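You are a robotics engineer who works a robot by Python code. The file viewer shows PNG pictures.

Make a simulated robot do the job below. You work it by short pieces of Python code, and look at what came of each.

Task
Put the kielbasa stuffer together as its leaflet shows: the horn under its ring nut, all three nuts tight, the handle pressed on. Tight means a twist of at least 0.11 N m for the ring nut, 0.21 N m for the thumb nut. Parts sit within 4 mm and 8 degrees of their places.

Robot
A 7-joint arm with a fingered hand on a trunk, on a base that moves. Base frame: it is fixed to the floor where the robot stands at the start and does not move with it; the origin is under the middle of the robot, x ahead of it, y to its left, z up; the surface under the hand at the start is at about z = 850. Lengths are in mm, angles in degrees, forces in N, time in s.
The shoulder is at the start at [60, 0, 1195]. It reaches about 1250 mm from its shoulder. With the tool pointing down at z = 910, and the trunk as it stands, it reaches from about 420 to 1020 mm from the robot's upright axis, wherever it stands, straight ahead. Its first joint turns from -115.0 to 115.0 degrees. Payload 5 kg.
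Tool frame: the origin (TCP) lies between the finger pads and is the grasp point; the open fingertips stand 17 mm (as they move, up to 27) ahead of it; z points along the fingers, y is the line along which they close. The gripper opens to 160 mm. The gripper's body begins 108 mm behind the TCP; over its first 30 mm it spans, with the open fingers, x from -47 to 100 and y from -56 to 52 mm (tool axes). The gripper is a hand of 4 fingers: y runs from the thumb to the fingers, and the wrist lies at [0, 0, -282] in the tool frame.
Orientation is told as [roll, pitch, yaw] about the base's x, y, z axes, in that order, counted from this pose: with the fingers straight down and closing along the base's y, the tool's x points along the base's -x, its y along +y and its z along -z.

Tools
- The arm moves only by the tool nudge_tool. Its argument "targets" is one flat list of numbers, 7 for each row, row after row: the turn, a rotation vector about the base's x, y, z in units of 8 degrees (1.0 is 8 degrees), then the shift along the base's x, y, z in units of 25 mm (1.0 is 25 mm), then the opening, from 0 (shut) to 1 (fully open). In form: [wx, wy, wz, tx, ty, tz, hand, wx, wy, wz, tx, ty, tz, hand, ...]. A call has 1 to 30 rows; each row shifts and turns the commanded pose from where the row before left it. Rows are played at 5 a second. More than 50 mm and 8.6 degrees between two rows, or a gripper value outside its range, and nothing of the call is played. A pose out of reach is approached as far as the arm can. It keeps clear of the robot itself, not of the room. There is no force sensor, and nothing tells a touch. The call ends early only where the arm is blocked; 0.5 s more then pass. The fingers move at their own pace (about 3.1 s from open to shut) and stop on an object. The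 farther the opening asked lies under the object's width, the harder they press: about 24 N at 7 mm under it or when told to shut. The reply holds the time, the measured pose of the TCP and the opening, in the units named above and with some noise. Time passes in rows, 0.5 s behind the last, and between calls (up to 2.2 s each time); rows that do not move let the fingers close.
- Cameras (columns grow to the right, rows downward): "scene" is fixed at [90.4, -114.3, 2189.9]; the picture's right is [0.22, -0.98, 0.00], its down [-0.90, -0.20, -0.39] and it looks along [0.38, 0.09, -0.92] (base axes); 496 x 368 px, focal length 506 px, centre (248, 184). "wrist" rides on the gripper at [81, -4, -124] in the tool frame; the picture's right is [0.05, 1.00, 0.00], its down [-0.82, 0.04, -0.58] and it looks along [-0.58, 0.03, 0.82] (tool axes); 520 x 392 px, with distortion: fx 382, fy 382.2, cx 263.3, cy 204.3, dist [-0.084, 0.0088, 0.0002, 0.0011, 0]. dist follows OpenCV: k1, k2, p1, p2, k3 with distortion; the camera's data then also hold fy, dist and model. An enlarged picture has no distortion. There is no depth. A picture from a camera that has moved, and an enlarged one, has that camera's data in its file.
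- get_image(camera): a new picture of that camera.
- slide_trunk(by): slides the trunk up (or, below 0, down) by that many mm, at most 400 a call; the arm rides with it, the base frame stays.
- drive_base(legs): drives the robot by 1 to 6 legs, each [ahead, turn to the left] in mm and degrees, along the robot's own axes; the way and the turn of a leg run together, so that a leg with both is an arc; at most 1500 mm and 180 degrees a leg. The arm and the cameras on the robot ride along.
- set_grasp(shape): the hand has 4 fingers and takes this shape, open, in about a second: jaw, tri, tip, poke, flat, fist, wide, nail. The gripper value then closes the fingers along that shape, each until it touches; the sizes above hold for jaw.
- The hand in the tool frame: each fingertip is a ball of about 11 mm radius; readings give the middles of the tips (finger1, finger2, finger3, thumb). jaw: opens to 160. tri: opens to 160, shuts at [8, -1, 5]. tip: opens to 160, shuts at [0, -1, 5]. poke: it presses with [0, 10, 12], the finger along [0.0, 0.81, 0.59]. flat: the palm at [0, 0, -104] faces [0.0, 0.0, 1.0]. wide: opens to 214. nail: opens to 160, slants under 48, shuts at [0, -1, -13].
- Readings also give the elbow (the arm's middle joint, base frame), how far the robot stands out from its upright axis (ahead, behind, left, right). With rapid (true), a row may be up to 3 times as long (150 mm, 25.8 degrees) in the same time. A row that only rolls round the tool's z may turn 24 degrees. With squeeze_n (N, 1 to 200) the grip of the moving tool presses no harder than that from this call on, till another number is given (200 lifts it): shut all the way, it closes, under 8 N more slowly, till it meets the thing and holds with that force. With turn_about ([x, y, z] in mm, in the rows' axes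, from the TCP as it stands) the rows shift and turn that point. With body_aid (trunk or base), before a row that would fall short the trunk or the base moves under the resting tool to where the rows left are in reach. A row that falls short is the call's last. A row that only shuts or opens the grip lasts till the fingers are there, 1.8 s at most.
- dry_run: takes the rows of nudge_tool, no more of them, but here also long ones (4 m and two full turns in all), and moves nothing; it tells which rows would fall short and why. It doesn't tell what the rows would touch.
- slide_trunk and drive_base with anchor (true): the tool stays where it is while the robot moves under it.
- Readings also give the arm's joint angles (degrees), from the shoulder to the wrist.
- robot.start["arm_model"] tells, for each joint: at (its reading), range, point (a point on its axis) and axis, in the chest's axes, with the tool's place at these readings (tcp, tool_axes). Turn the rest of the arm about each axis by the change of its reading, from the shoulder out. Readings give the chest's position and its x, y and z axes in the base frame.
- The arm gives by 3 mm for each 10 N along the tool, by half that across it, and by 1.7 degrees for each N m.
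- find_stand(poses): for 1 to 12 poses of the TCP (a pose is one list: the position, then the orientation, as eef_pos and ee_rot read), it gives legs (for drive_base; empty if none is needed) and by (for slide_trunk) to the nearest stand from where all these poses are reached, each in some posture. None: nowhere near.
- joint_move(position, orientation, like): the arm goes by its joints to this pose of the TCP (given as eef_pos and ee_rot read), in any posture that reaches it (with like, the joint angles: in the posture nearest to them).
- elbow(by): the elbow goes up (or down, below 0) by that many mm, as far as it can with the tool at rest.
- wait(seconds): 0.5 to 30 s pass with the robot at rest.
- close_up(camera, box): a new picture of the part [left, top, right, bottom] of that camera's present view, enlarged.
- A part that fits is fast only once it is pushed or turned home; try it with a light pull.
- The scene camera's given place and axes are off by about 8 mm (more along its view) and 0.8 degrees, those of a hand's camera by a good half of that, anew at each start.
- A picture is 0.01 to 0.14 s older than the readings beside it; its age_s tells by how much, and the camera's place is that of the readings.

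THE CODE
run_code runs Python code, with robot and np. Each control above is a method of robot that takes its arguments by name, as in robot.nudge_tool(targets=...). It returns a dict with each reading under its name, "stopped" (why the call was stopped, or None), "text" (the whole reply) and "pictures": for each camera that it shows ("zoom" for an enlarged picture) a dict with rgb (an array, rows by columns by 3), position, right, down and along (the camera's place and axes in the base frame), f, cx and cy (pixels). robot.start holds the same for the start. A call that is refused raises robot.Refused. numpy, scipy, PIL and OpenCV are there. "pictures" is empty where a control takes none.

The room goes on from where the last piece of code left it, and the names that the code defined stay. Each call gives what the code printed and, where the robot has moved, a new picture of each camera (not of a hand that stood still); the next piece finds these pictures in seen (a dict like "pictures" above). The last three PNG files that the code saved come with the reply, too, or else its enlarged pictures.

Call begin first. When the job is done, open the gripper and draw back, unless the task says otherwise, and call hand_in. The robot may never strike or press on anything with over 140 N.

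Request:
begin()

```text
The code runs in /workdir/runs/start0.
clock: 0.0
eef_pos: [627.1, -114.7, 1159.1]
ee_rot: [0.0, 0.0, 0.0]
opening: 159.8
shape: jaw
fingertips: [[29.2, 90.1, 6.5], [-0.4, 90.0, 7.1], [-30.5, 90.5, 6.3], [-0.2, -92.2, 4.1]]
joint angles: [29.5, 16.3, 21.3, 108.9, -7.0, 56.1, -95.0]
elbow: [224.4, -72.5, 1659.9]
trunk travel left (down, up): [-550.0, 440.0]
robot x, y, heading: [-3.8, 0.1, 0.2]
stands out: [683.0, 310.0, 350.0, 350.0]
chest position: [0.4, -0.8, 1194.4]
chest axes: [[1.0, 0.0, -0.0001], [0.0, 1.0, 0.0], [0.0001, 0.0, 1.0]]
at 0 s; pictures: scene, wrist
```

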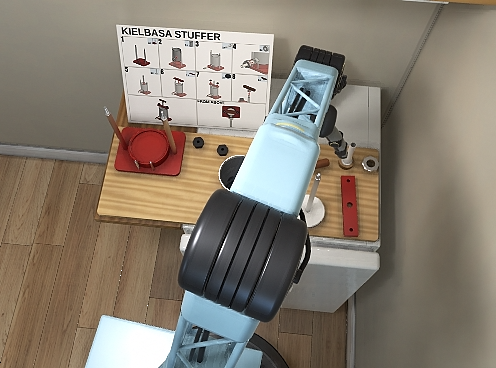

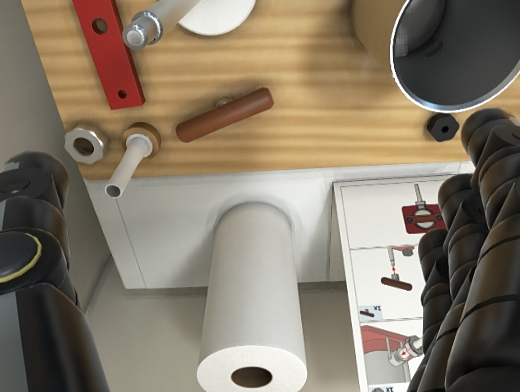

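```python
print(robot.start.keys())
print(robot.start['arm_model'])
for k,v in robot.start['pictures'].items():
    print(k,{a:b for a,b in v.items() if a!='rgb'})
r=robot.close_up(camera='scene',box=[112,18,282,138])
print(r['text'])
r=robot.close_up(camera='scene',box=[100,90,240,190])
r=robot.close_up(camera='scene',box=[270,120,400,250])
```

```text
dict_keys(['stopped', 'text', 'clock', 'eef_pos', 'ee_rot', 'opening', 'shape', 'fingertips', 'joint angles', 'elbow', 'trunk travel left (down, up)', 'robot x, y, heading', 'stands out', 'chest position', 'chest axes', 'pictures', 'arm_model'])
{'at': [29.48, 16.34, 21.29, 108.86, -7.03, 56.06, -95.04], 'range': [[-112.0, 112.0], [-18.0, 155.0], [-147.0, 147.0], [2.0, 147.0], [-164.0, 164.0], [-115.0, 115.0], [-172.0, 172.0]], 'point': [[59.9, 0.0, -99.9], [59.9, 0.0, 0.1], [96.6, -20.7, 143.8], [223.5, -74.5, 467.8], [368.7, -92.5, 421.1], [627.7, -115.3, 246.2], [627.7, -115.2, 176.2]], 'axis': [[0.0001, 0.0, -1.0], [0.4921, 0.8705, 0.0], [0.2448, -0.1384, 0.9596], [0.1552, 0.9826, 0.1022], [0.8265, -0.0725, -0.5582], [0.0878, 0.9961, 0.0007], [0.0002, 0.0006, -1.0]], 'slides': [False, False, False, False, False, False, False], 'tcp': [627.8, -115.1, -35.6], 'tool_axes': [[-1.0, -0.0001, -0.0002], [-0.0001, 1.0, 0.0006], [0.0002, 0.0006, -1.0]]}
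scene {'position': array([  90.4, -114.3, 2189.9]), 'right': array([ 0.2193, -0.9757,  0.    ]), 'down': array([-0.8967, -0.2016, -0.394 ]), 'along': array([ 0.3844,  0.0864, -0.9191]), 'f': 505.5, 'cx': 248.0, 'cy': 184.0, 'age_s': 0.062}
wrist {'position': array([ 545.1, -119. , 1283.9]), 'right': array([-0.0498,  0.9988,  0.0012]), 'down': array([0.8157, 0.0399, 0.5771]), 'along': array([ 0.5763,  0.0298, -0.8166]), 'f': 382.0, 'cx': 263.3, 'cy': 204.3, 'fy': 382.2, 'dist': array([-0.084 ,  0.0088,  0.0002,  0.0011,  0.    ]), 'model': 'radial', 'age_s': 0.041}
2.92 times; it has an f, cx and cy of its own
at 0 s; pictures: 002_zoom.png, 003_zoom.png, 004_zoom.png
```

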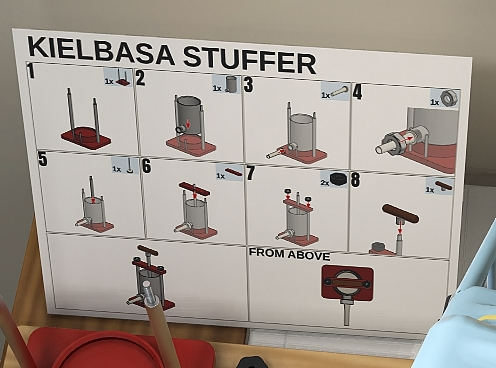

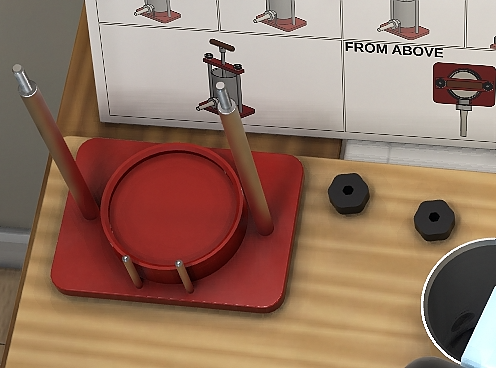

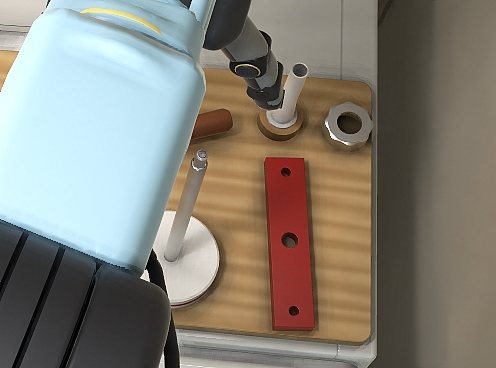

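```python
from PIL import Image
import cv2
def save(name,rgb,s=1):
    im=Image.fromarray(np.asarray(rgb).astype('uint8'))
    if s!=1: im=im.resize((int(im.width*s),int(im.height*s)),Image.LANCZOS)
    im.save(name)
def zoom(cam,box,name=None,s=2):
    r=robot.close_up(camera=cam,box=box)
    p=r['pictures']['zoom']
    if name: save(name,p['rgb'],s)
    return p
zoom('scene',[118,34,198,94],'a.png')
zoom('scene',[192,38,274,100],'b.png')
zoom('scene',[190,80,272,138],'c.png')
```

```text
at 0 s; pictures: a.png, b.png, c.png
```

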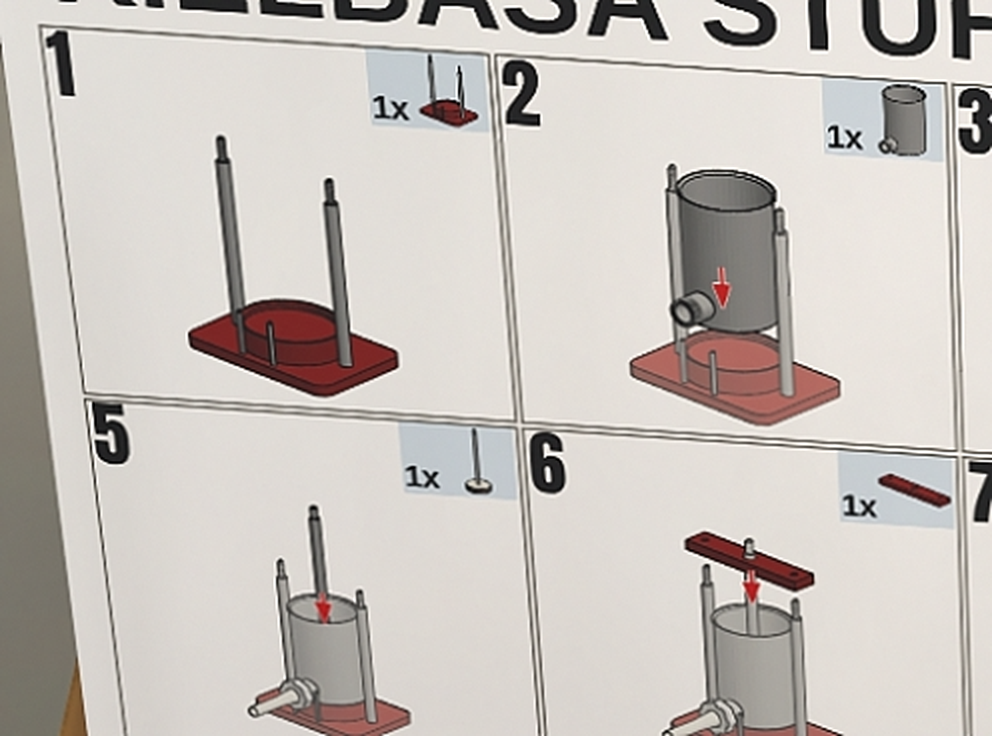

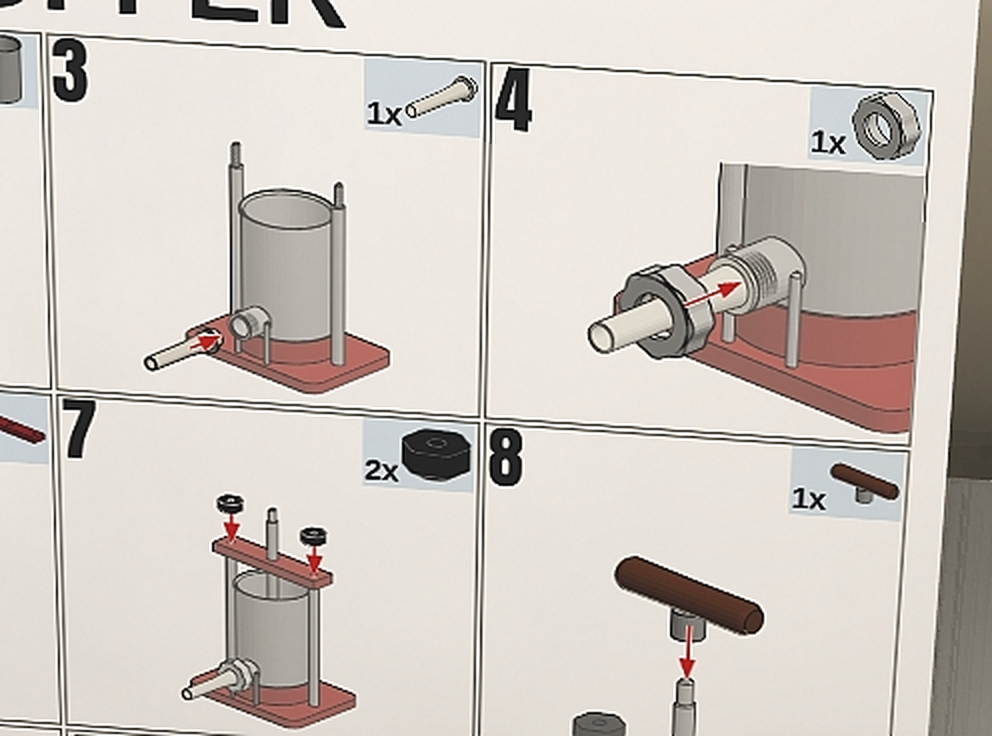

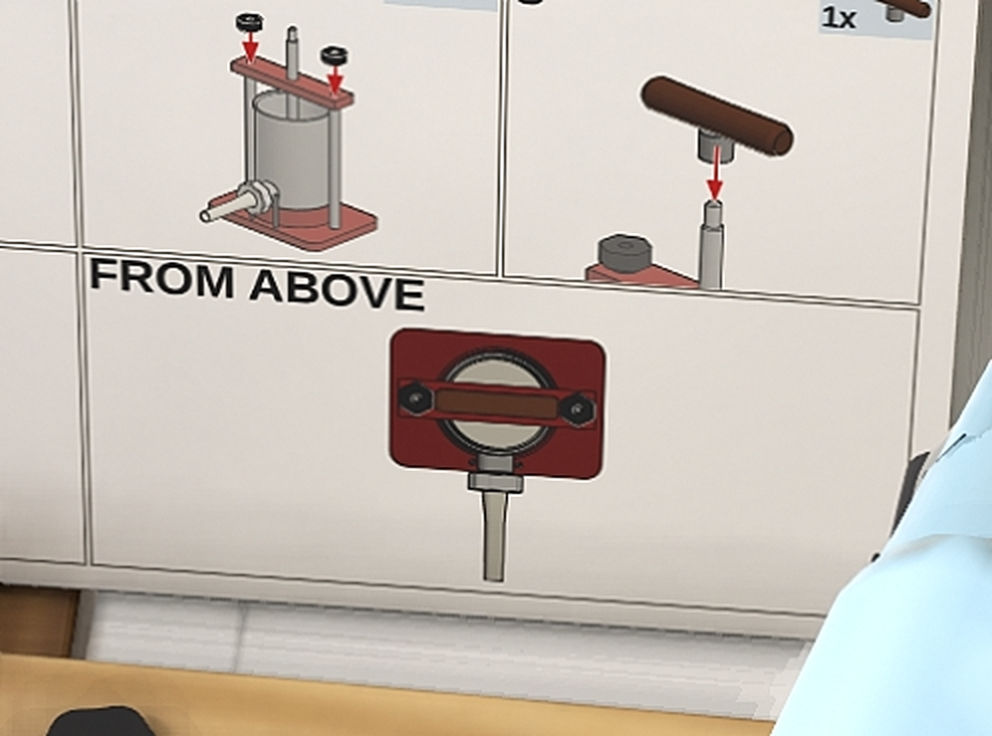

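```python
from scipy.spatial.transform import Rotation as Rot
np.set_printoptions(precision=2,suppress=True,linewidth=150)
R0=np.diag([-1.,1,-1])
def rpy2R(rpy): return Rot.from_euler('xyz',rpy,degrees=True).as_matrix()@R0
def R2rpy(R): return Rot.from_matrix(R@R0.T).as_euler('xyz',degrees=True)
def ray(p,u,v):
    fx=p['f'];fy=p.get('fy',fx)
    if 'dist' in p and p['dist'] is not None:
        K=np.array([[fx,0,p['cx']],[0,fy,p['cy']],[0,0,1.]])
        x,y=cv2.undistortPoints(np.array([[[u,v]]],float),K,np.array(p['dist'],float))[0,0]
    else: x=(u-p['cx'])/fx;y=(v-p['cy'])/fy
    d=np.array(p['along'])+x*np.array(p['right'])+y*np.array(p['down'])
    return np.array(p['position'],float),d/np.linalg.norm(d)
def onz(p,u,v,z):
    o,d=ray(p,u,v); return o+d*(z-o[2])/d[2]
def proj(p,P):
    P=np.atleast_2d(P)-np.array(p['position'])
    x=P@p['right'];y=P@p['down'];z=P@p['along']
    x=x/z;y=y/z
    if 'dist' in p and p['dist'] is not None:
        k1,k2,p1,p2,k3=p['dist'];r2=x*x+y*y;s=1+k1*r2+k2*r2*r2+k3*r2**3
        x,y=x*s+2*p1*x*y+p2*(r2+2*x*x),y*s+p1*(r2+2*y*y)+2*p2*x*y
    return np.c_[p['cx']+p['f']*x,p['cy']+p.get('fy',p['f'])*y]
def tri(obs):
    A=np.zeros((3,3));b=np.zeros(3);rs=[]
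    for p,u,v in obs:
        o,d=ray(p,u,v);M=np.eye(3)-np.outer(d,d);A+=M;b+=M@o;rs.append((o,M))
    X=np.linalg.solve(A,b)
    return X,[round(float(np.linalg.norm(M@(X-o))),2) for o,M in rs]
S0=robot.start['pictures']['scene'];W0=robot.start['pictures']['wrist']
for n,(u,v) in dict(base=(149,150),nut1=(198,143),nut2=(222,151),bar=(349,205),ring=(370,164),horn=(346,162),plunger=(312,211),bl=(97,217),br=(380,238),tr=(379,151),leafl=(127,122),leafr=(268,130)).items():
    print(n,onz(S0,u,v,850))
print(tri([(S0,370,163),(W0,84,145)]))
print(tri([(S0,222,150),(W0,442,127)]))
print(tri([(S0,352.5,144.5),(W0,113,190)]))
print(tri([(S0,317.5,174.5),(W0,135,38)]))
print(onz(W0,250,375,1100),onz(W0,250,220,850))
```

```text
base [693.5 322.6 850. ]
nut1 [748.07 186.65 850.  ]
nut2 [737.81 110.29 850.  ]
bar [ 650.39 -281.77  850.  ]
ring [ 791.57 -323.56  850.  ]
horn [ 782.58 -253.92  850.  ]
plunger [ 609.56 -182.57  850.  ]
bl [459.62 402.89 850.  ]
br [ 572.55 -379.05  850.  ]
tr [ 839.96 -344.21  850.  ]
leafl [770.35 416.07 850.  ]
leafr [837.29  -8.37 850.  ]
(array([ 756.02, -314.28,  900.4 ]), [10.88, 10.88])
(array([724.12, 106.17, 867.57]), [7.67, 7.67])
(array([ 760.29, -252.06,  980.7 ]), [9.52, 9.52])
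(array([ 574.93, -161.14, 1158.47]), [4.26, 4.26])
[ 859.73 -114.91 1100.  ] [ 879.75 -120.83  850.  ]
at 0 s; pictures: none, as the robot has not moved
```

```python
class St: pass
st=St(); st.p=np.array(robot.start['eef_pos'],float); st.R=rpy2R(robot.start['ee_rot']); st.g=1.0; st.last=robot.start
def meas(r=None):
    r=r or st.last
    return np.array(r['eef_pos'],float),rpy2R(r['ee_rot'])
def resync():
    st.p,st.R=meas()
def rows_to(p0,R0_,p1,R1,g0,g1,step,rstep,about=None):
    rv=Rot.from_matrix(R1@R0_.T).as_rotvec(degrees=True)
    d=p1-p0
    n=int(max(1,np.ceil(np.linalg.norm(d)/step),np.ceil(np.linalg.norm(rv)/rstep)))
    return [list(rv/n/8)+list(d/n/25)+[g1] for i in range(n)]
def rep(r):
    p,R=meas(r)
    e=Rot.from_matrix(R@st.R.T).as_rotvec(degrees=True)
    print('t=%.1f'%r['clock'],'pos',p,'rot',np.array(r['ee_rot']),'open',r['opening'],'| err',p-st.p,e,'| stop',r['stopped'])
def play(rows,verbose=True,**kw):
    r=None
    for i in range(0,len(rows),30):
        ch=rows[i:i+30]
        r=robot.nudge_tool(targets=[float(x) for row in ch for x in row],**kw)
        st.last=r
        for row in ch:
            dR=Rot.from_rotvec(np.array(row[:3])*8,degrees=True).as_matrix()
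            st.R=dR@st.R; st.p=st.p+np.array(row[3:6])*25; st.g=row[6]
        if r['stopped']:
            print('STOPPED',r['text']); 
            if verbose: rep(r)
            resync(); return r
    if verbose: rep(r)
    return r
def mv(p=None,R=None,g=None,d=None,step=30,rstep=7,verbose=True,**kw):
    p1=st.p.copy() if p is None else np.array(p,float)
    if d is not None: p1=p1+np.array(d,float)
    if R is None: R1=st.R
    else:
        R=np.array(R,float); R1=rpy2R(R) if R.shape==(3,) else R
    g1=st.g if g is None else g
    return play(rows_to(st.p,st.R,p1,R1,st.g,g1,step,rstep),verbose,**kw)
def dry(*wps):
    p,R=st.p,st.R;rows=[]
    for p1,R1 in wps:
        R1=np.array(R1,float); R1=rpy2R(R1) if R1.shape==(3,) else R1
        rows+=rows_to(p,R,np.array(p1,float),R1,st.g,st.g,300,60); p,R=np.array(p1,float),R1
    r=robot.dry_run(targets=[float(x) for row in rows for x in row]); print(r['text']); return r
V={}
def snap(name,cam='wrist',s=2,show=True):
    r=robot.get_image(camera=cam); p=dict(r['pictures'][cam]); 
    if 'eef_pos' in r: st.last=r
    p['tp'],p['tR']=meas(); V[name]=p
    if show: save(name+'.png',p['rgb'],s)
    return p
dry(([600,-115,1300],[0,0,0]))
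r=mv([600,-115,1280]); print(r['text'])
r=robot.get_image(camera='wrist'); print(r.keys())
```

```text
every row is in reach
fingertips at the last pose, as now bent (base frame): [[571.0, -25.0, 1293.0], [601.0, -25.0, 1293.0], [631.0, -25.0, 1293.0], [601.0, -207.0, 1296.0]]
t=1.5 pos [ 599.6 -116.6 1282. ] rot [ 0.1 -0.1  0. ] open 159.8 | err [-0.4 -1.6  2. ] [ 0.1 -0.1  0. ] | stop None
clock: 1.5
eef_pos: [599.6, -116.6, 1282.0]
ee_rot: [0.1, -0.1, 0.0]
opening: 159.8
shape: jaw
fingertips: [[29.6, 89.9, 6.2], [0.1, 89.5, 6.4], [-29.5, 91.0, 6.2], [-0.2, -92.2, 4.1]]
joint angles: [31.4, 7.7, 21.2, 103.3, -2.9, 69.4, -99.4]
elbow: [160.3, -39.9, 1681.8]
joints allow a turn about the tool's z of: [270.0, -70.0]
trunk travel left (down, up): [-550.0, 440.0]
robot x, y, heading: [-3.8, 0.1, 0.2]
stands out: [653.0, 310.0, 350.0, 350.0]
chest position: [0.5, -0.9, 1194.4]
chest axes: [[1.0, 0.0, -0.0002], [0.0, 1.0, 0.0001], [0.0002, -0.0001, 1.0]]
dict_keys(['stopped', 'text', 'taken', 'pictures'])
at 2 s; pictures: scene, wrist
```

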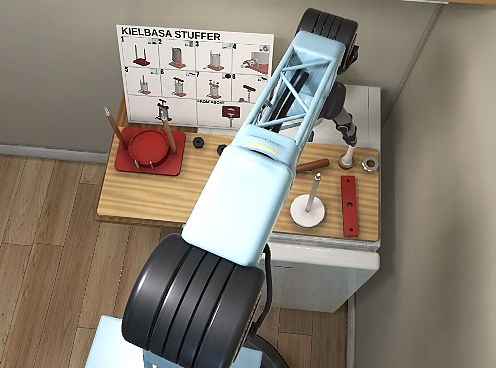

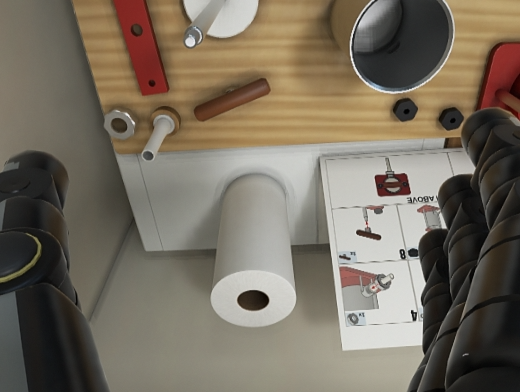

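```python
snap('v0',show=False)
dry(([520,-220,1260],[0,20,0]),([520,50,1260],[0,20,0]),([520,300,1260],[0,20,0]))
mv([520,-220,1260],[0,20,0]); snap('v1')
mv([520,50,1260],[0,20,0]); snap('v2')
mv([520,300,1260],[0,20,0]); snap('v3')
```

```text
every row is in reach
fingertips at the last pose, as now bent (base frame): [[491.0, 389.0, 1265.0], [519.0, 389.0, 1255.0], [547.0, 389.0, 1244.0], [519.0, 207.0, 1257.0]]
t=3.0 pos [ 519.6 -222.3 1259.8] rot [ 0.2 20.   0.2] open 159.8 | err [-0.4 -2.3 -0.2] [0.19 0.   0.13] | stop None
t=5.2 pos [ 519.7   49.3 1259.8] rot [-0.3 19.9  0.1] open 159.8 | err [-0.3 -0.7 -0.2] [-0.28 -0.1   0.2 ] | stop None
t=7.5 pos [ 522.1  299.2 1259.1] rot [-0.2 19.9  0.1] open 159.8 | err [ 2.1 -0.8 -0.9] [-0.19 -0.1   0.17] | stop None
at 7 s; pictures: scene, wrist, v1.png, v2.png, v3.png
```

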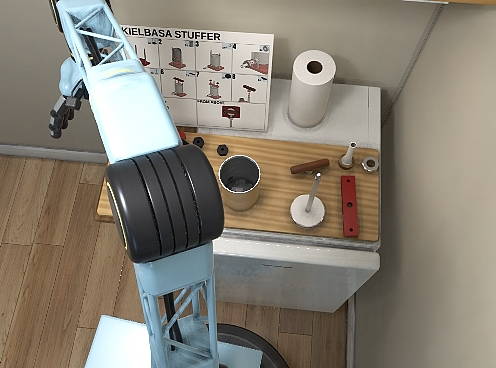

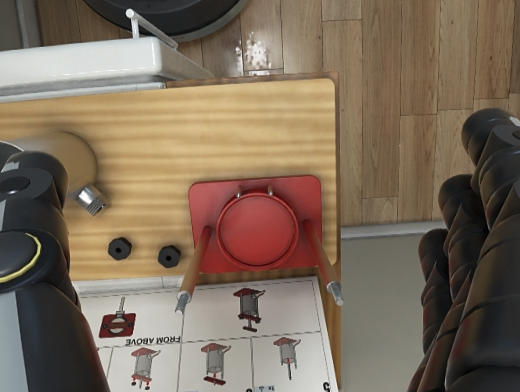

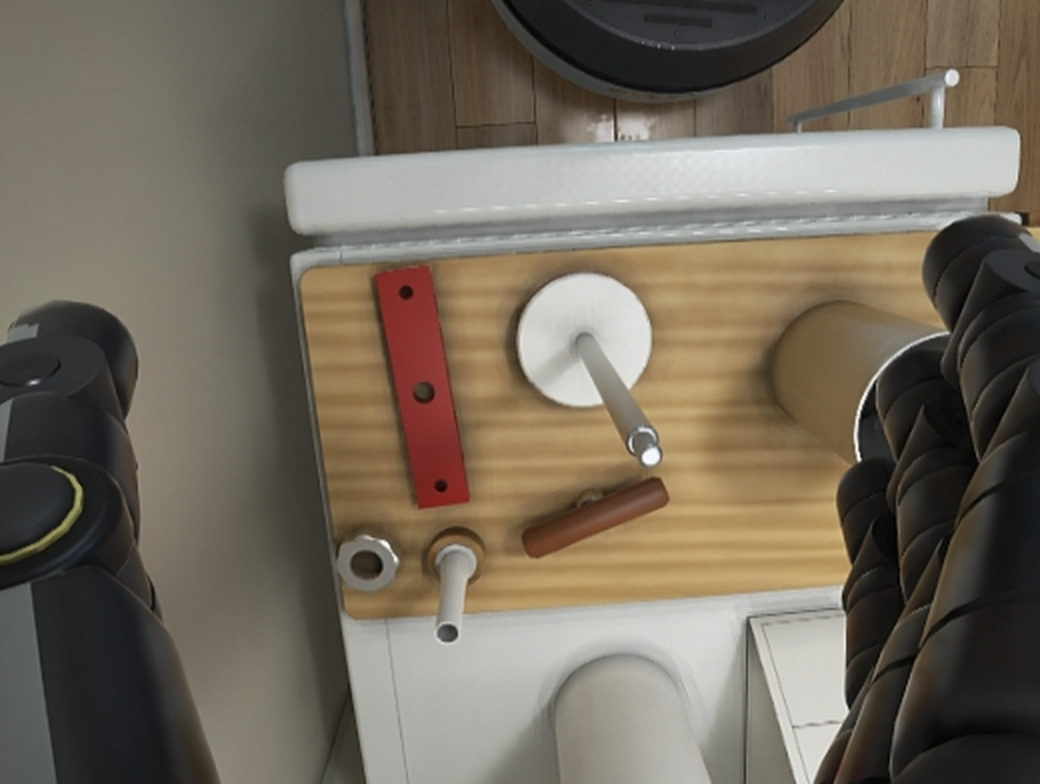

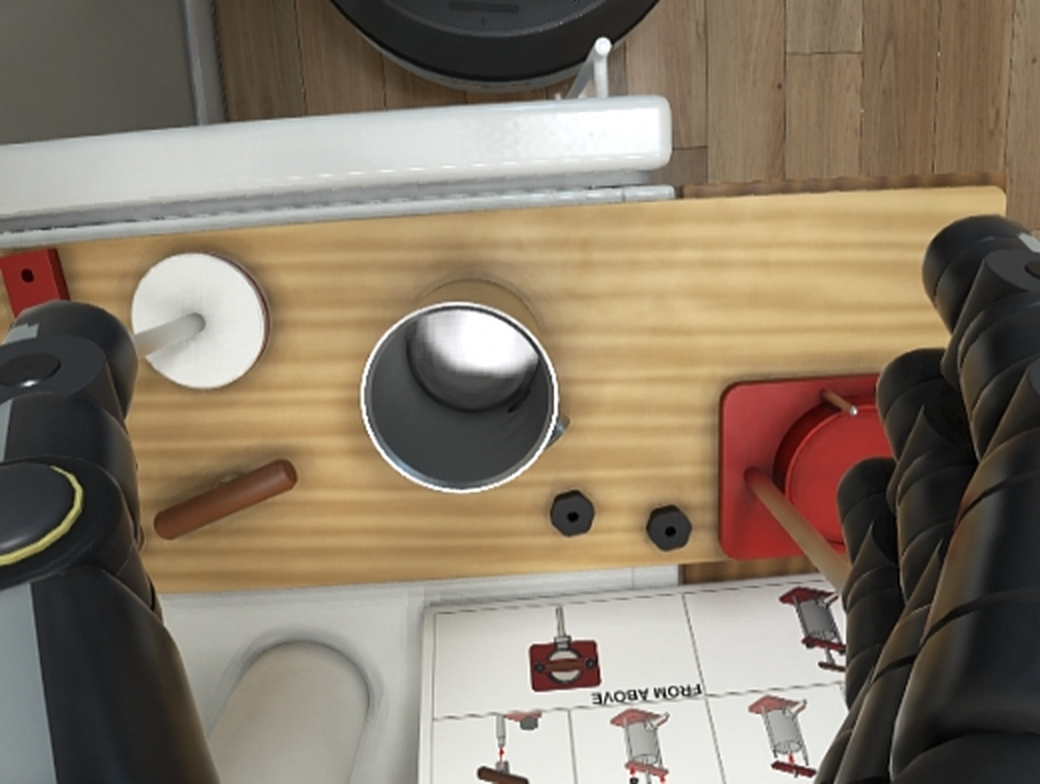

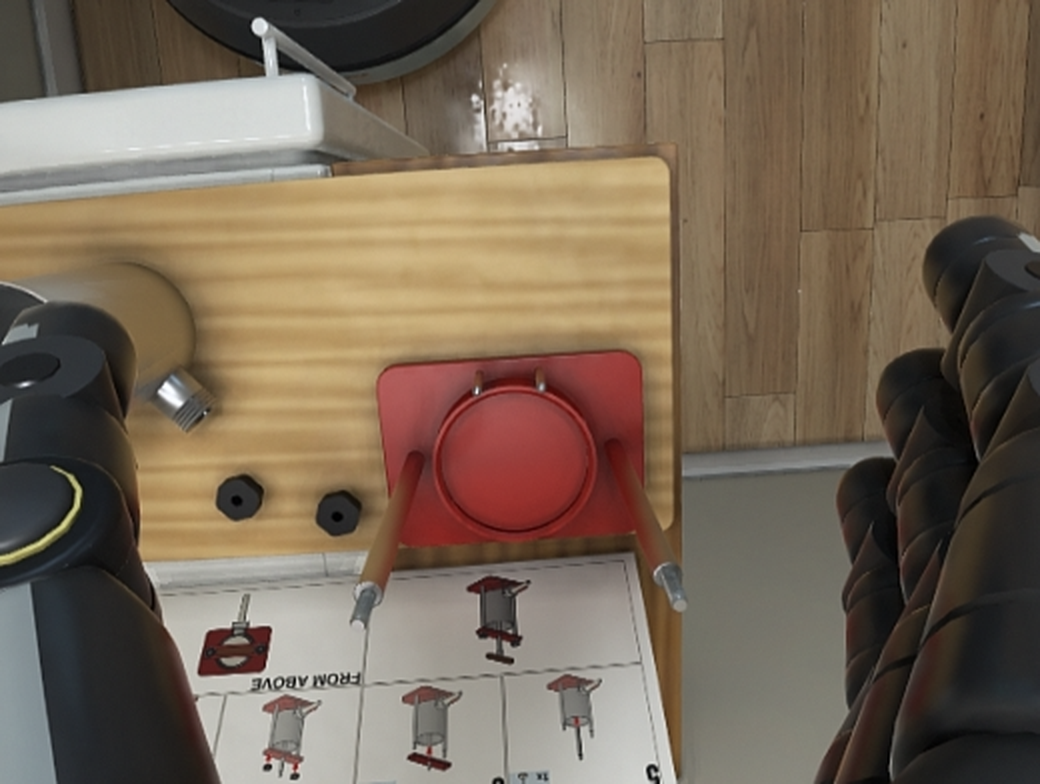

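```python
def T(*obs,s=2): return tri([(V[n],(u+.5)/s-.5,(v+.5)/s-.5) for n,u,v in obs])
V['S0']=S0;V['W0']=W0
print('nut2',T(('v2',573,516),('v3',236,501),('v0',808,222)))
print('nut1',T(('v2',670,531),('v3',337,516),('v0',903,237)))
print('pin',T(('v2',855,411),('v3',477,390)))
print('plunger top',T(('v1',651,455),('v0',381,83),('W0',270,78)))
print('horn top',T(('v1',448,632),('v0',297,312),('W0',226,381)))
print('ring',T(('v1',367,564),('v0',238,250),('W0',168,290)))
print('barhole',T(('v1',406,292),('v2',28,275)))
print('barhole',T(('v1',441,486),('v0',304,166),('W0',243,188)))
print('towel',T(('v0',508,600),('W0',503,752)))
print('postR',tri([(V['v3'],179,311),(S0,163.2,113.3)]))
print('postL',tri([(V['v3'],340,302),(S0,105,108.5)]))
print('leaf top',tri([(V['v0'],342,349),(S0,274,37.5)]))
print('leaf bot',tri([(V['v0'],320,156),(S0,266,131)]))
```

```text
nut2 (array([712.79,  97.16, 874.18]), [3.96, 2.05, 3.69])
nut1 (array([720.89, 172.58, 873.74]), [2.7, 1.55, 2.36])
pin (array([604.27, 275.33, 930.68]), [0.59, 0.59])
plunger top (array([ 578.94, -168.46, 1125.08]), [1.86, 1.68, 0.27])
horn top (array([ 751.95, -254.55,  977.39]), [1.97, 2.01, 0.13])
ring (array([ 756.1 , -323.5 ,  878.53]), [0.92, 2.12, 1.26])
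barhole (array([ 548.78, -295.01,  875.96]), [0.99, 0.99])
barhole (array([ 692.01, -268.47,  875.71]), [1.1, 1.47, 0.37])
towel (array([ 905.77, -113.28, 1073.87]), [0.24, 0.24])
postR (array([ 676.64,  233.43, 1104.34]), [7.14, 7.14])
postL (array([ 652.69,  372.93, 1117.2 ]), [5.97, 5.97])
leaf top (array([ 987.49,   14.87, 1088.69]), [0.36, 0.36])
leaf bot (array([842.1 ,  -2.63, 811.97]), [10.35, 10.35])
at 7 s; pictures: none, as the robot has not moved
```

```python
poses=[([640,330,1240],[0,10,-30]),([700,300,1230],[0,15,-75]),([760,180,1230],[0,30,-120]),([760,100,1240],[0,0,-160]),([680,120,1240],[0,20,-90]),([600,60,1230],[0,5,-30]),([600,130,1230],[0,0,0]),([620,60,1230],[0,15,45]),([640,-150,1240],[0,20,55]),([600,-200,1230],[0,10,10]),([640,-130,1240],[0,15,-50])]
dry(*poses)
```

```text
every row is in reach
fingertips at the last pose, as now bent (base frame): [[690.0, -49.0, 1242.0], [709.0, -71.0, 1235.0], [727.0, -94.0, 1227.0], [570.0, -189.0, 1236.0]]
at 7 s; pictures: scene, wrist
```

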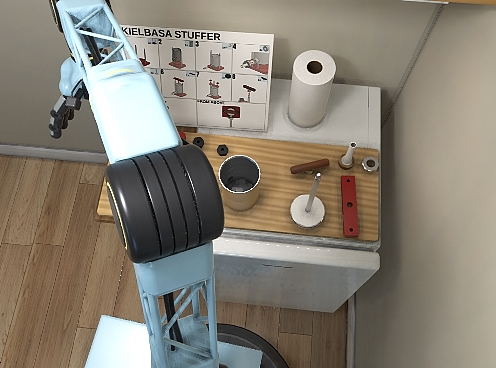

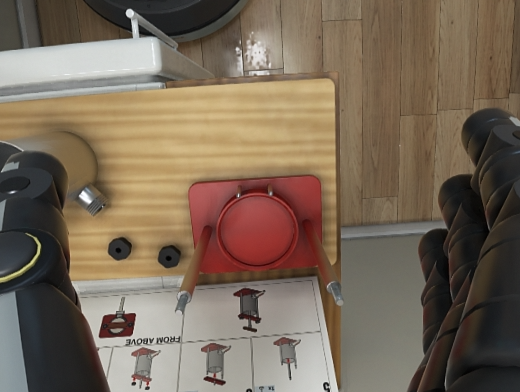

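```python
def snap(name,cam='wrist',s=2,show=True,settle=True):
    if settle: st.last=robot.wait(seconds=0.5)
    r=robot.get_image(camera=cam); p=dict(r['pictures'][cam]); 
    p['tp'],p['tR']=meas(); V[name]=p
    if show: save(name+'.png',p['rgb'],s)
    return p
for i,(p,o) in enumerate(poses):
    r=mv(p,o)
    if r['stopped']: break
    snap('c%d'%i,show=False)
def sheet(names,fn,cols=2,s=1):
    ims=[V[n]['rgb'] for n in names]
    while len(ims)%cols: ims.append(np.zeros_like(ims[0]))
    save(fn,np.vstack([np.hstack(ims[i:i+cols]) for i in range(0,len(ims),cols)]),s)
sheet(['c0','c1','c2','c3'],'a.png');sheet(['c4','c5','c6','c7'],'b.png');sheet(['c8','c9','c10'],'c.png')
for n in ['v1','c0','c3','c8']:
    p=V[n];Rc=np.c_[p['right'],p['down'],p['along']]
    print(p['tR'].T@(p['position']-p['tp']),(p['tR'].T@Rc).T.ravel()*100)
```

```text
STOPPED clock: 9.8
eef_pos: [601.2, 322.4, 1242.0]
ee_rot: [-1.3, 12.5, -24.7]
opening: 159.8
shape: jaw
fingertips: [[29.6, 89.9, 6.2], [0.1, 89.5, 6.4], [-29.5, 91.0, 6.2], [-0.2, -92.2, 4.1]]
joint angles: [-5.2, 24.3, 29.5, 89.2, -1.7, 77.3, -31.8]
elbow: [295.7, 42.3, 1632.0]
joints allow a turn about the tool's z of: [220.0, -190.0]
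trunk travel left (down, up): [-550.0, 440.0]
robot x, y, heading: [-3.3, 0.1, 0.2]
stands out: [725.0, 310.0, 434.0, 350.0]
chest position: [0.7, -0.7, 1194.6]
chest axes: [[1.0, -0.0002, 0.0001], [0.0002, 1.0, -0.0001], [-0.0001, 0.0001, 1.0]]
stopped in row 5: the arm was blocked; the commanded pose is now the measured one
t=9.8 pos [ 601.2  322.4 1242. ] rot [ -1.3  12.5 -24.7] open 159.8 | err [-38.8  -7.6   2. ] [0.02 2.81 5.55] | stop stopped in row 5: the arm was blocked; the commanded pose is now the measured one
Traceback (most recent call last):
  File "code8", line 16, in <module>
    sheet(['c0','c1','c2','c3'],'a.png');sheet(['c4','c5','c6','c7'],'b.png');sheet(['c8','c9','c10'],'c.png')
    ~~~~~^^^^^^^^^^^^^^^^^^^^^^^^^^^^^^^
  File "code8", line 13, in sheet
    ims=[V[n]['rgb'] for n in names]
         ~^^^
KeyError: 'c0'
at 10 s; pictures: scene, wrist
```

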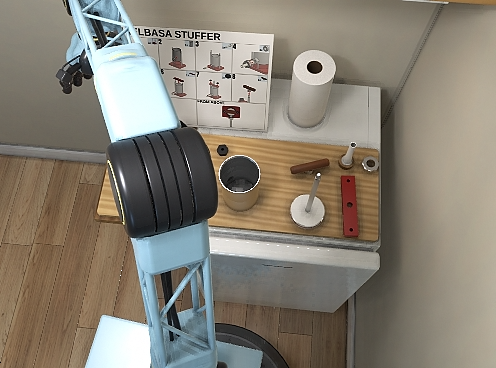

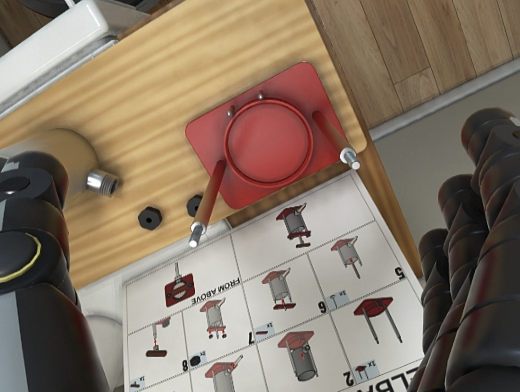

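```python
dry(([500,300,1250],[0,10,0]),([520,200,1280],[0,-50,0]))
r=mv([500,300,1250],[0,10,0],step=20)
zoom('scene',[0,0,160,120],'a.png')
zoom('scene',[336,0,496,120],'b.png')
```

```text
every row is in reach
fingertips at the last pose, as now bent (base frame): [[506.0, 291.0, 1252.0], [525.0, 291.0, 1275.0], [545.0, 291.0, 1298.0], [524.0, 109.0, 1277.0]]
t=11.4 pos [ 499.9  299.2 1247.9] rot [ 0.2  9.9 -0.1] open 159.8 | err [-0.1 -0.8 -2.1] [ 0.2  -0.1  -0.13] | stop None
at 11 s; pictures: scene, wrist, a.png, b.png
```

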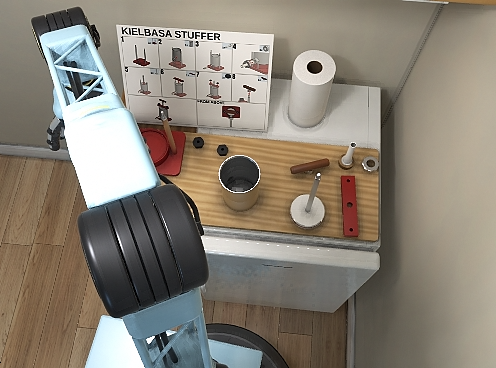

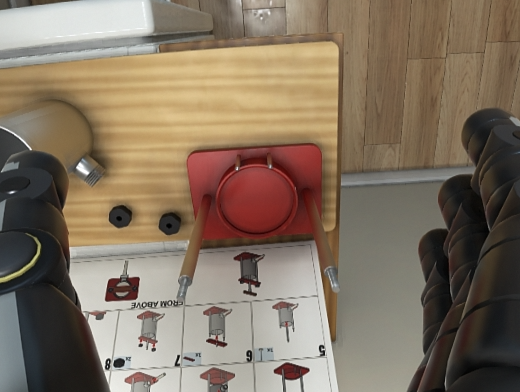

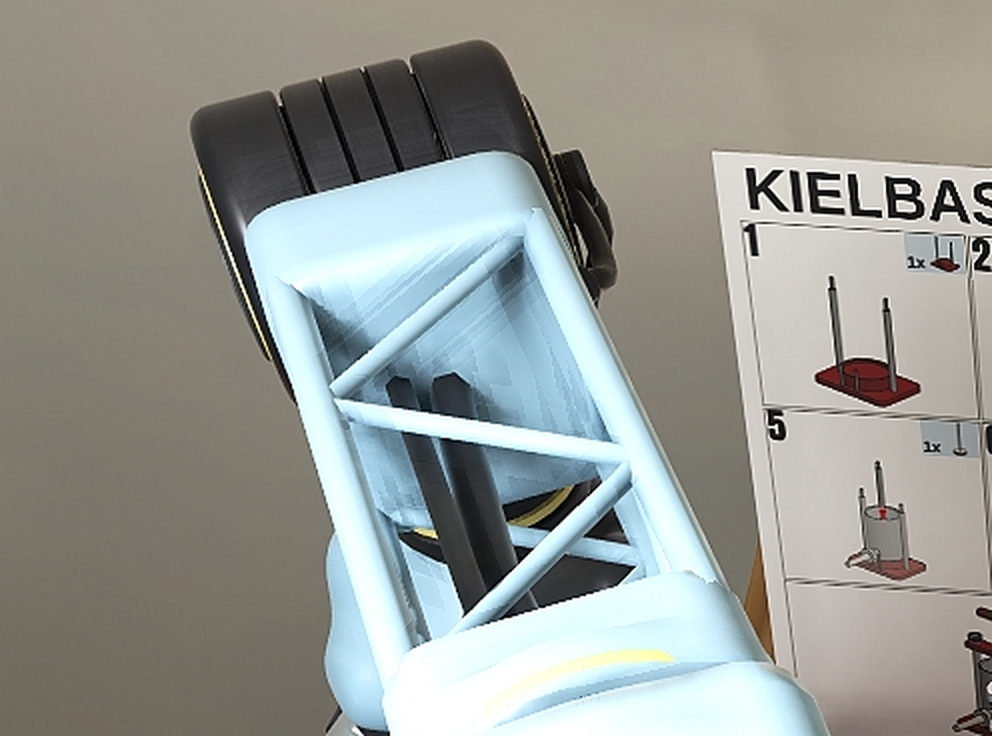

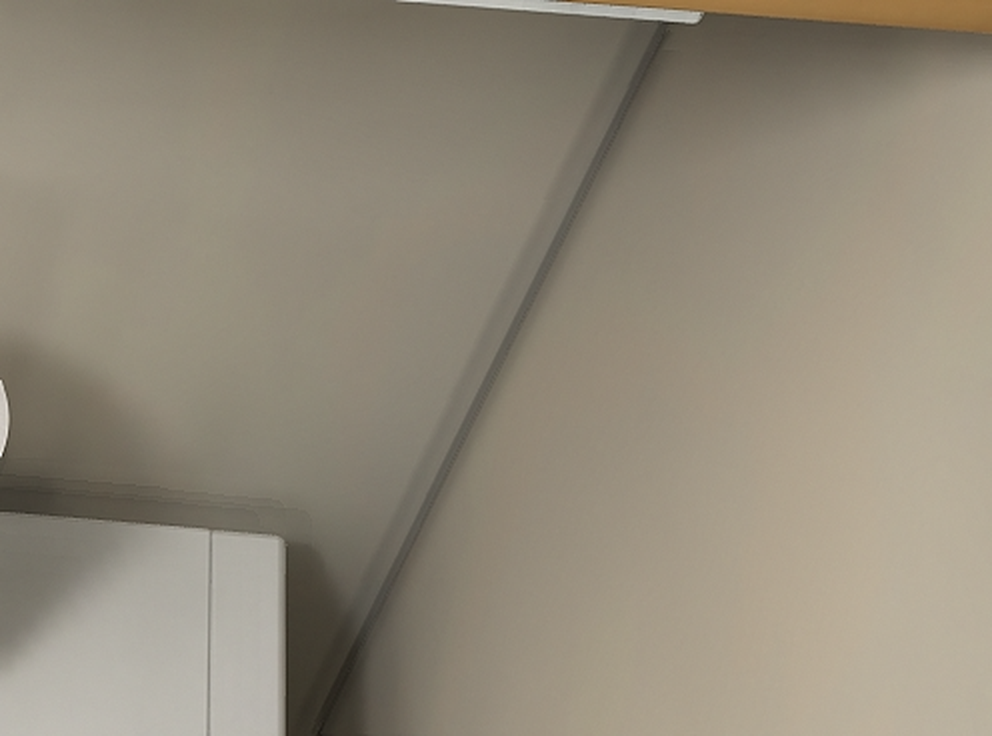

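```python
r=mv([540,250,1280],[0,-62,0],step=20)
if not r['stopped']:
    snap('u0')
    r=mv([560,-100,1280],[0,-62,0],step=30)
    snap('u1')
print(r['text'])
```

```text
t=16.2 pos [ 538.6  251.1 1277.3] rot [  0.1 -62.    0. ] open 159.8 | err [-1.4  1.1 -2.7] [0.05 0.   0.09] | stop None
t=17.8 pos [ 546.4  156.9 1279.9] rot [ -0.2 -61.4   0.4] open 159.8 | err [-13.6 256.9  -0.1] [-0.1   0.6   0.22] | stop None
clock: 17.8
eef_pos: [546.4, 156.9, 1279.9]
ee_rot: [-0.2, -61.4, 0.4]
opening: 159.8
shape: jaw
fingertips: [[29.6, 89.9, 6.2], [0.1, 89.5, 6.4], [-29.5, 91.0, 6.2], [-0.2, -92.2, 4.1]]
joint angles: [-29.7, -15.2, 3.0, 146.7, -105.5, 28.8, 35.1]
elbow: [-18.8, -43.8, 1685.1]
out of reach, approached as far as the arm can: row 4 (row 4: joint 4 at its end (1 is at the shoulder); short by 21.0 mm and 0.0 degrees)
joints allow a turn about the tool's z of: [140.0, -100.0]
trunk travel left (down, up): [-550.0, 440.0]
robot x, y, heading: [-3.8, 0.1, 0.2]
stands out: [582.0, 310.0, 350.0, 350.0]
chest position: [0.5, -0.5, 1194.3]
chest axes: [[1.0, 0.0001, -0.0001], [-0.0001, 1.0, -0.0003], [0.0001, 0.0003, 1.0]]
at 18 s; pictures: scene, wrist, u0.png, u1.png
```

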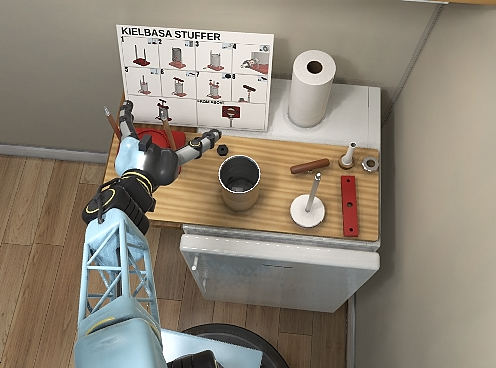

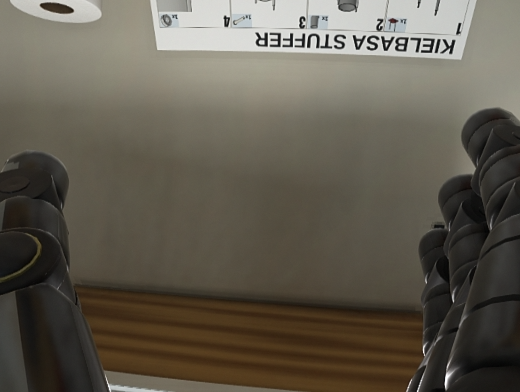

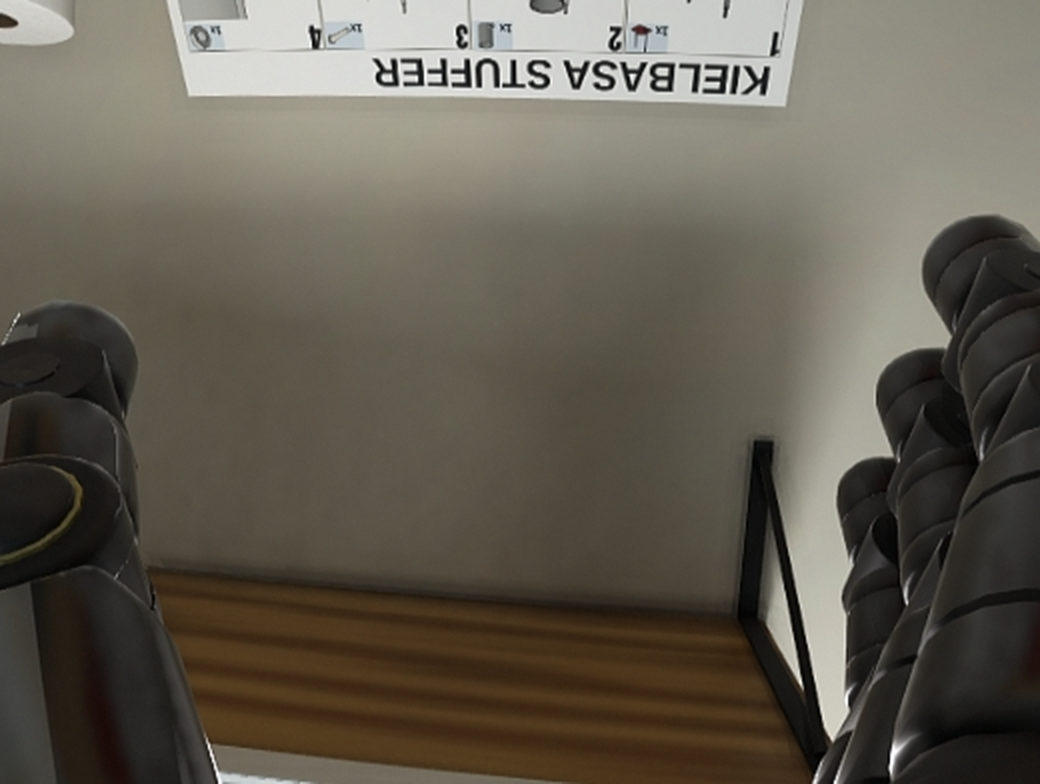

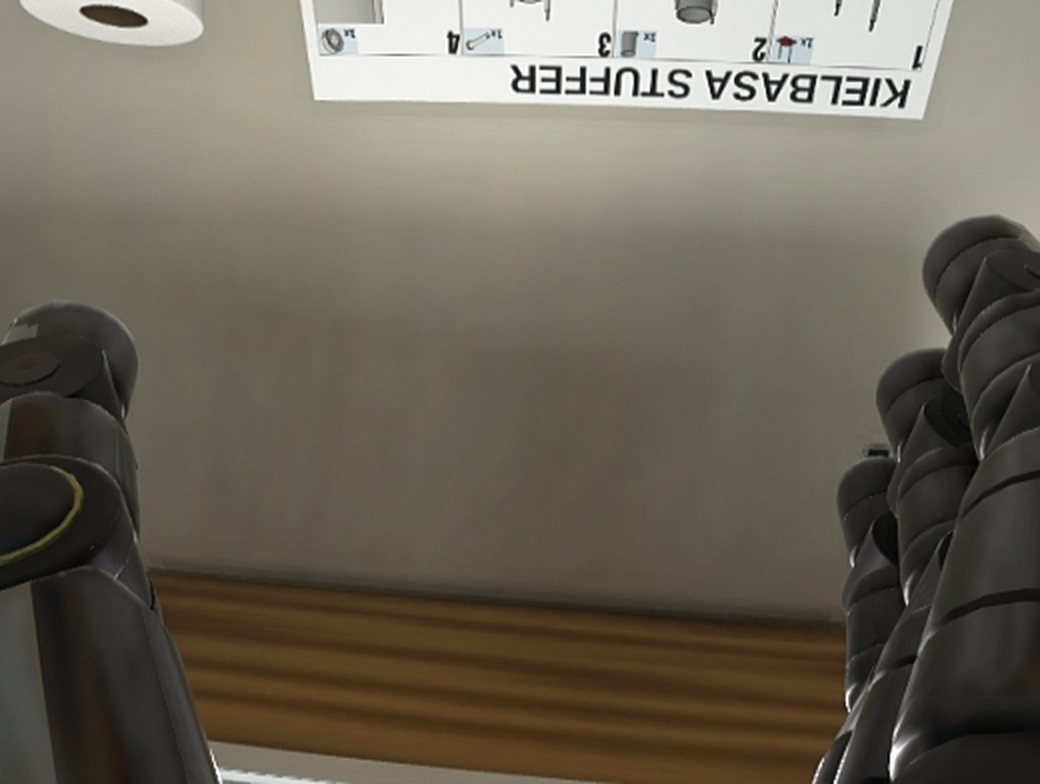

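```python
def play(rows,verbose=True,**kw):
    r=None
    for i in range(0,len(rows),30):
        ch=rows[i:i+30]
        r=robot.nudge_tool(targets=[float(x) for row in ch for x in row],**kw)
        st.last=r
        for row in ch:
            dR=Rot.from_rotvec(np.array(row[:3])*8,degrees=True).as_matrix()
            st.R=dR@st.R; st.p=st.p+np.array(row[3:6])*25; st.g=row[6]
        if r['stopped'] or 'out of reach' in r['text']:
            print('STOPPED',r['text']); 
            if not r['stopped']: r['stopped']='short'
            if verbose: rep(r)
            resync(); return r
    if verbose: rep(r)
    return r
resync()
print('bracket',T(('u0',763,441),('u1',877,449)))
print('leaf top',T(('u0',188,96),('u1',314,99)),T(('u0',786,106),('u1',922,118)))
r=mv([570,250,1260],[0,-80,0],step=20)
snap('u2')
print(r['text'])
```

```text
bracket (array([ 996.31,  458.4 , 1358.05]), [0.22, 0.22])
leaf top (array([ 957.95,    7.08, 1116.98]), [0.15, 0.15]) (array([ 913.4 ,  427.82, 1116.29]), [0.5, 0.5])
STOPPED clock: 19.1
eef_pos: [549.6, 166.1, 1279.2]
ee_rot: [-0.7, -63.1, 0.3]
opening: 159.8
shape: jaw
fingertips: [[29.6, 89.9, 6.2], [0.1, 89.5, 6.4], [-29.5, 91.0, 6.2], [-0.2, -92.2, 4.1]]
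joint angles: [-30.5, -13.5, 4.3, 146.5, -107.5, 32.0, 38.8]
elbow: [-6.0, -35.6, 1692.6]
out of reach, approached as far as the arm can: row 1 (row 1: joint 4 at its end (1 is at the shoulder); short by 9.0 mm and 2.0 degrees)
joints allow a turn about the tool's z of: [130.0, -210.0]
trunk travel left (down, up): [-550.0, 440.0]
robot x, y, heading: [-3.8, 0.1, 0.2]
stands out: [585.0, 310.0, 350.0, 350.0]
chest position: [0.6, -0.3, 1194.3]
chest axes: [[1.0, 0.0, -0.0003], [0.0, 1.0, -0.0004], [0.0003, 0.0004, 1.0]]
t=19.1 pos [ 549.6  166.1 1279.2] rot [ -0.7 -63.1   0.3] open 159.8 | err [-20.4 -83.9  19.2] [-0.27 16.9  -0.37] | stop short
clock: 19.1
eef_pos: [549.6, 166.1, 1279.2]
ee_rot: [-0.7, -63.1, 0.3]
opening: 159.8
shape: jaw
fingertips: [[29.6, 89.9, 6.2], [0.1, 89.5, 6.4], [-29.5, 91.0, 6.2], [-0.2, -92.2, 4.1]]
joint angles: [-30.5, -13.5, 4.3, 146.5, -107.5, 32.0, 38.8]
elbow: [-6.0, -35.6, 1692.6]
out of reach, approached as far as the arm can: row 1 (row 1: joint 4 at its end (1 is at the shoulder); short by 9.0 mm and 2.0 degrees)
joints allow a turn about the tool's z of: [130.0, -210.0]
trunk travel left (down, up): [-550.0, 440.0]
robot x, y, heading: [-3.8, 0.1, 0.2]
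stands out: [585.0, 310.0, 350.0, 350.0]
chest position: [0.6, -0.3, 1194.3]
chest axes: [[1.0, 0.0, -0.0003], [0.0, 1.0, -0.0004], [0.0003, 0.0004, 1.0]]
at 20 s; pictures: scene, wrist, u2.png
```

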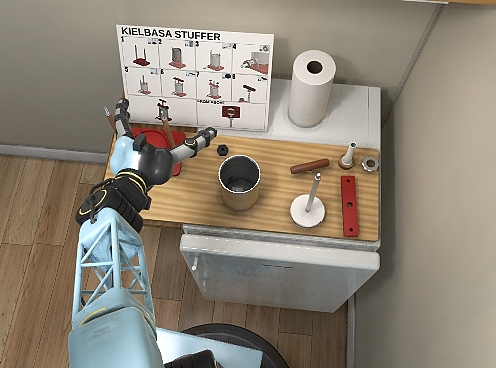

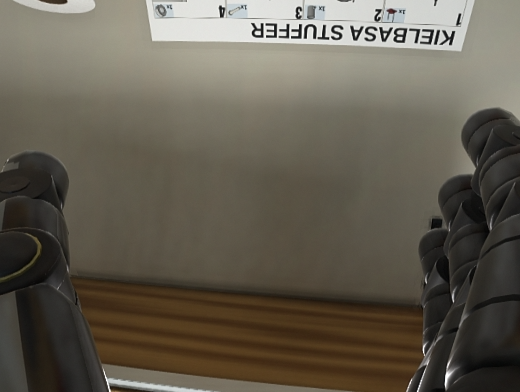

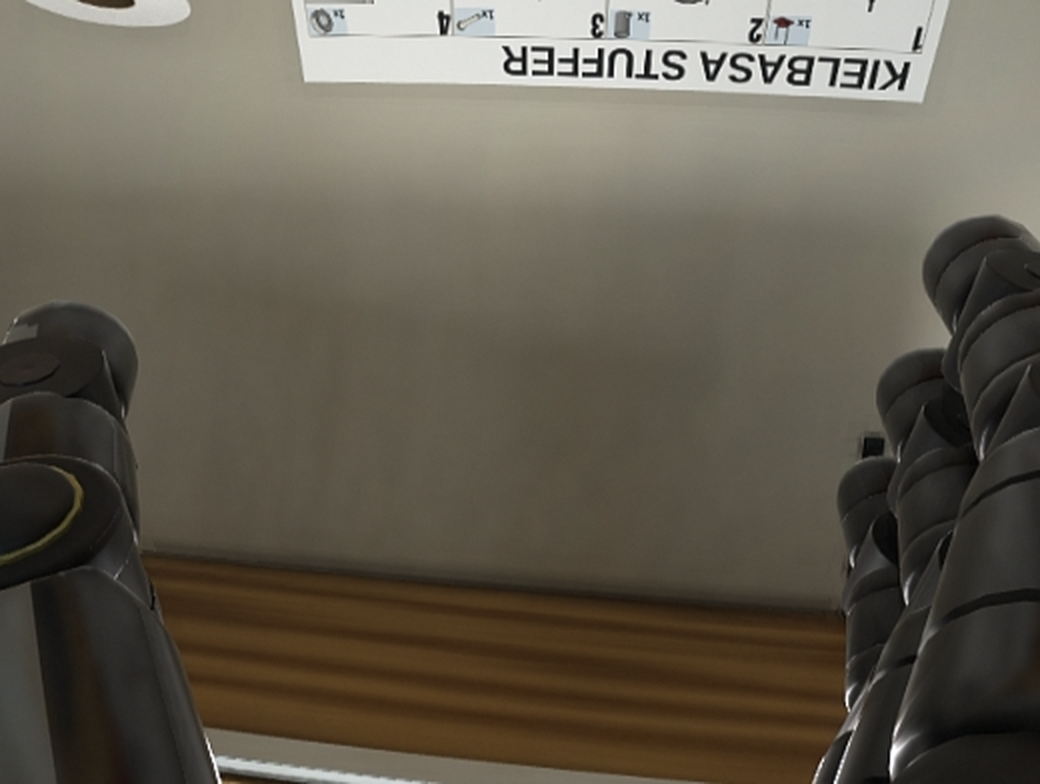

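```python
dry(([620,200,1290],[0,-63,0]),([650,200,1310],[0,-85,0]))
r=mv([620,200,1290],[0,-63,0],step=15)
```

```text
every row is in reach
fingertips at the last pose, as now bent (base frame): [[654.0, 289.0, 1279.0], [656.0, 289.0, 1309.0], [659.0, 289.0, 1339.0], [655.0, 107.0, 1309.0]]
t=21.3 pos [ 620.6  200.5 1288.8] rot [  0.3 -63.1  -0.3] open 159.8 | err [ 0.6  0.5 -1.2] [ 0.14 -0.1  -0.03] | stop None
at 21 s; pictures: scene, wrist
```

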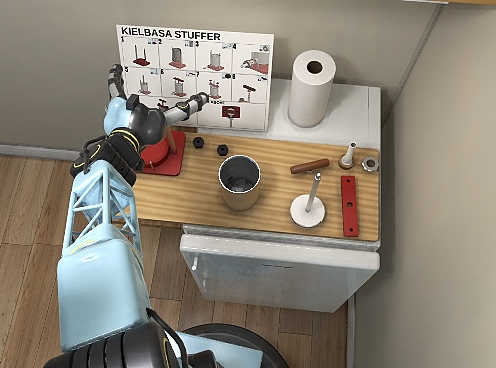

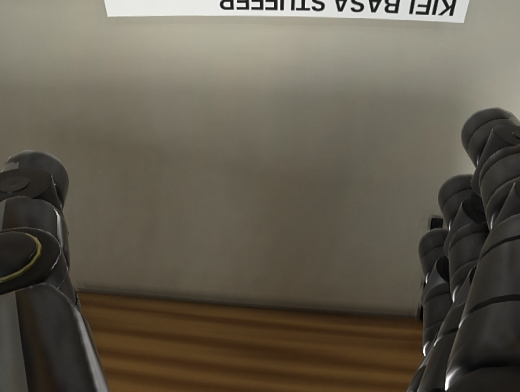

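```python
r=mv([650,200,1310],[0,-85,0],step=15);snap('u3')
r=mv([640,320,1300],[0,-85,0],step=20);snap('u4')
```

```text
t=22.6 pos [ 648.2  199.1 1308.6] rot [  0.9 -84.8  -0.6] open 159.8 | err [-1.8 -0.9 -1.4] [0.08 0.2  0.3 ] | stop None
t=25.4 pos [ 640.5  319.8 1298.3] rot [  0.3 -84.8   0. ] open 159.8 | err [ 0.5 -0.2 -1.7] [0.03 0.2  0.3 ] | stop None
at 26 s; pictures: scene, wrist, u3.png, u4.png
```

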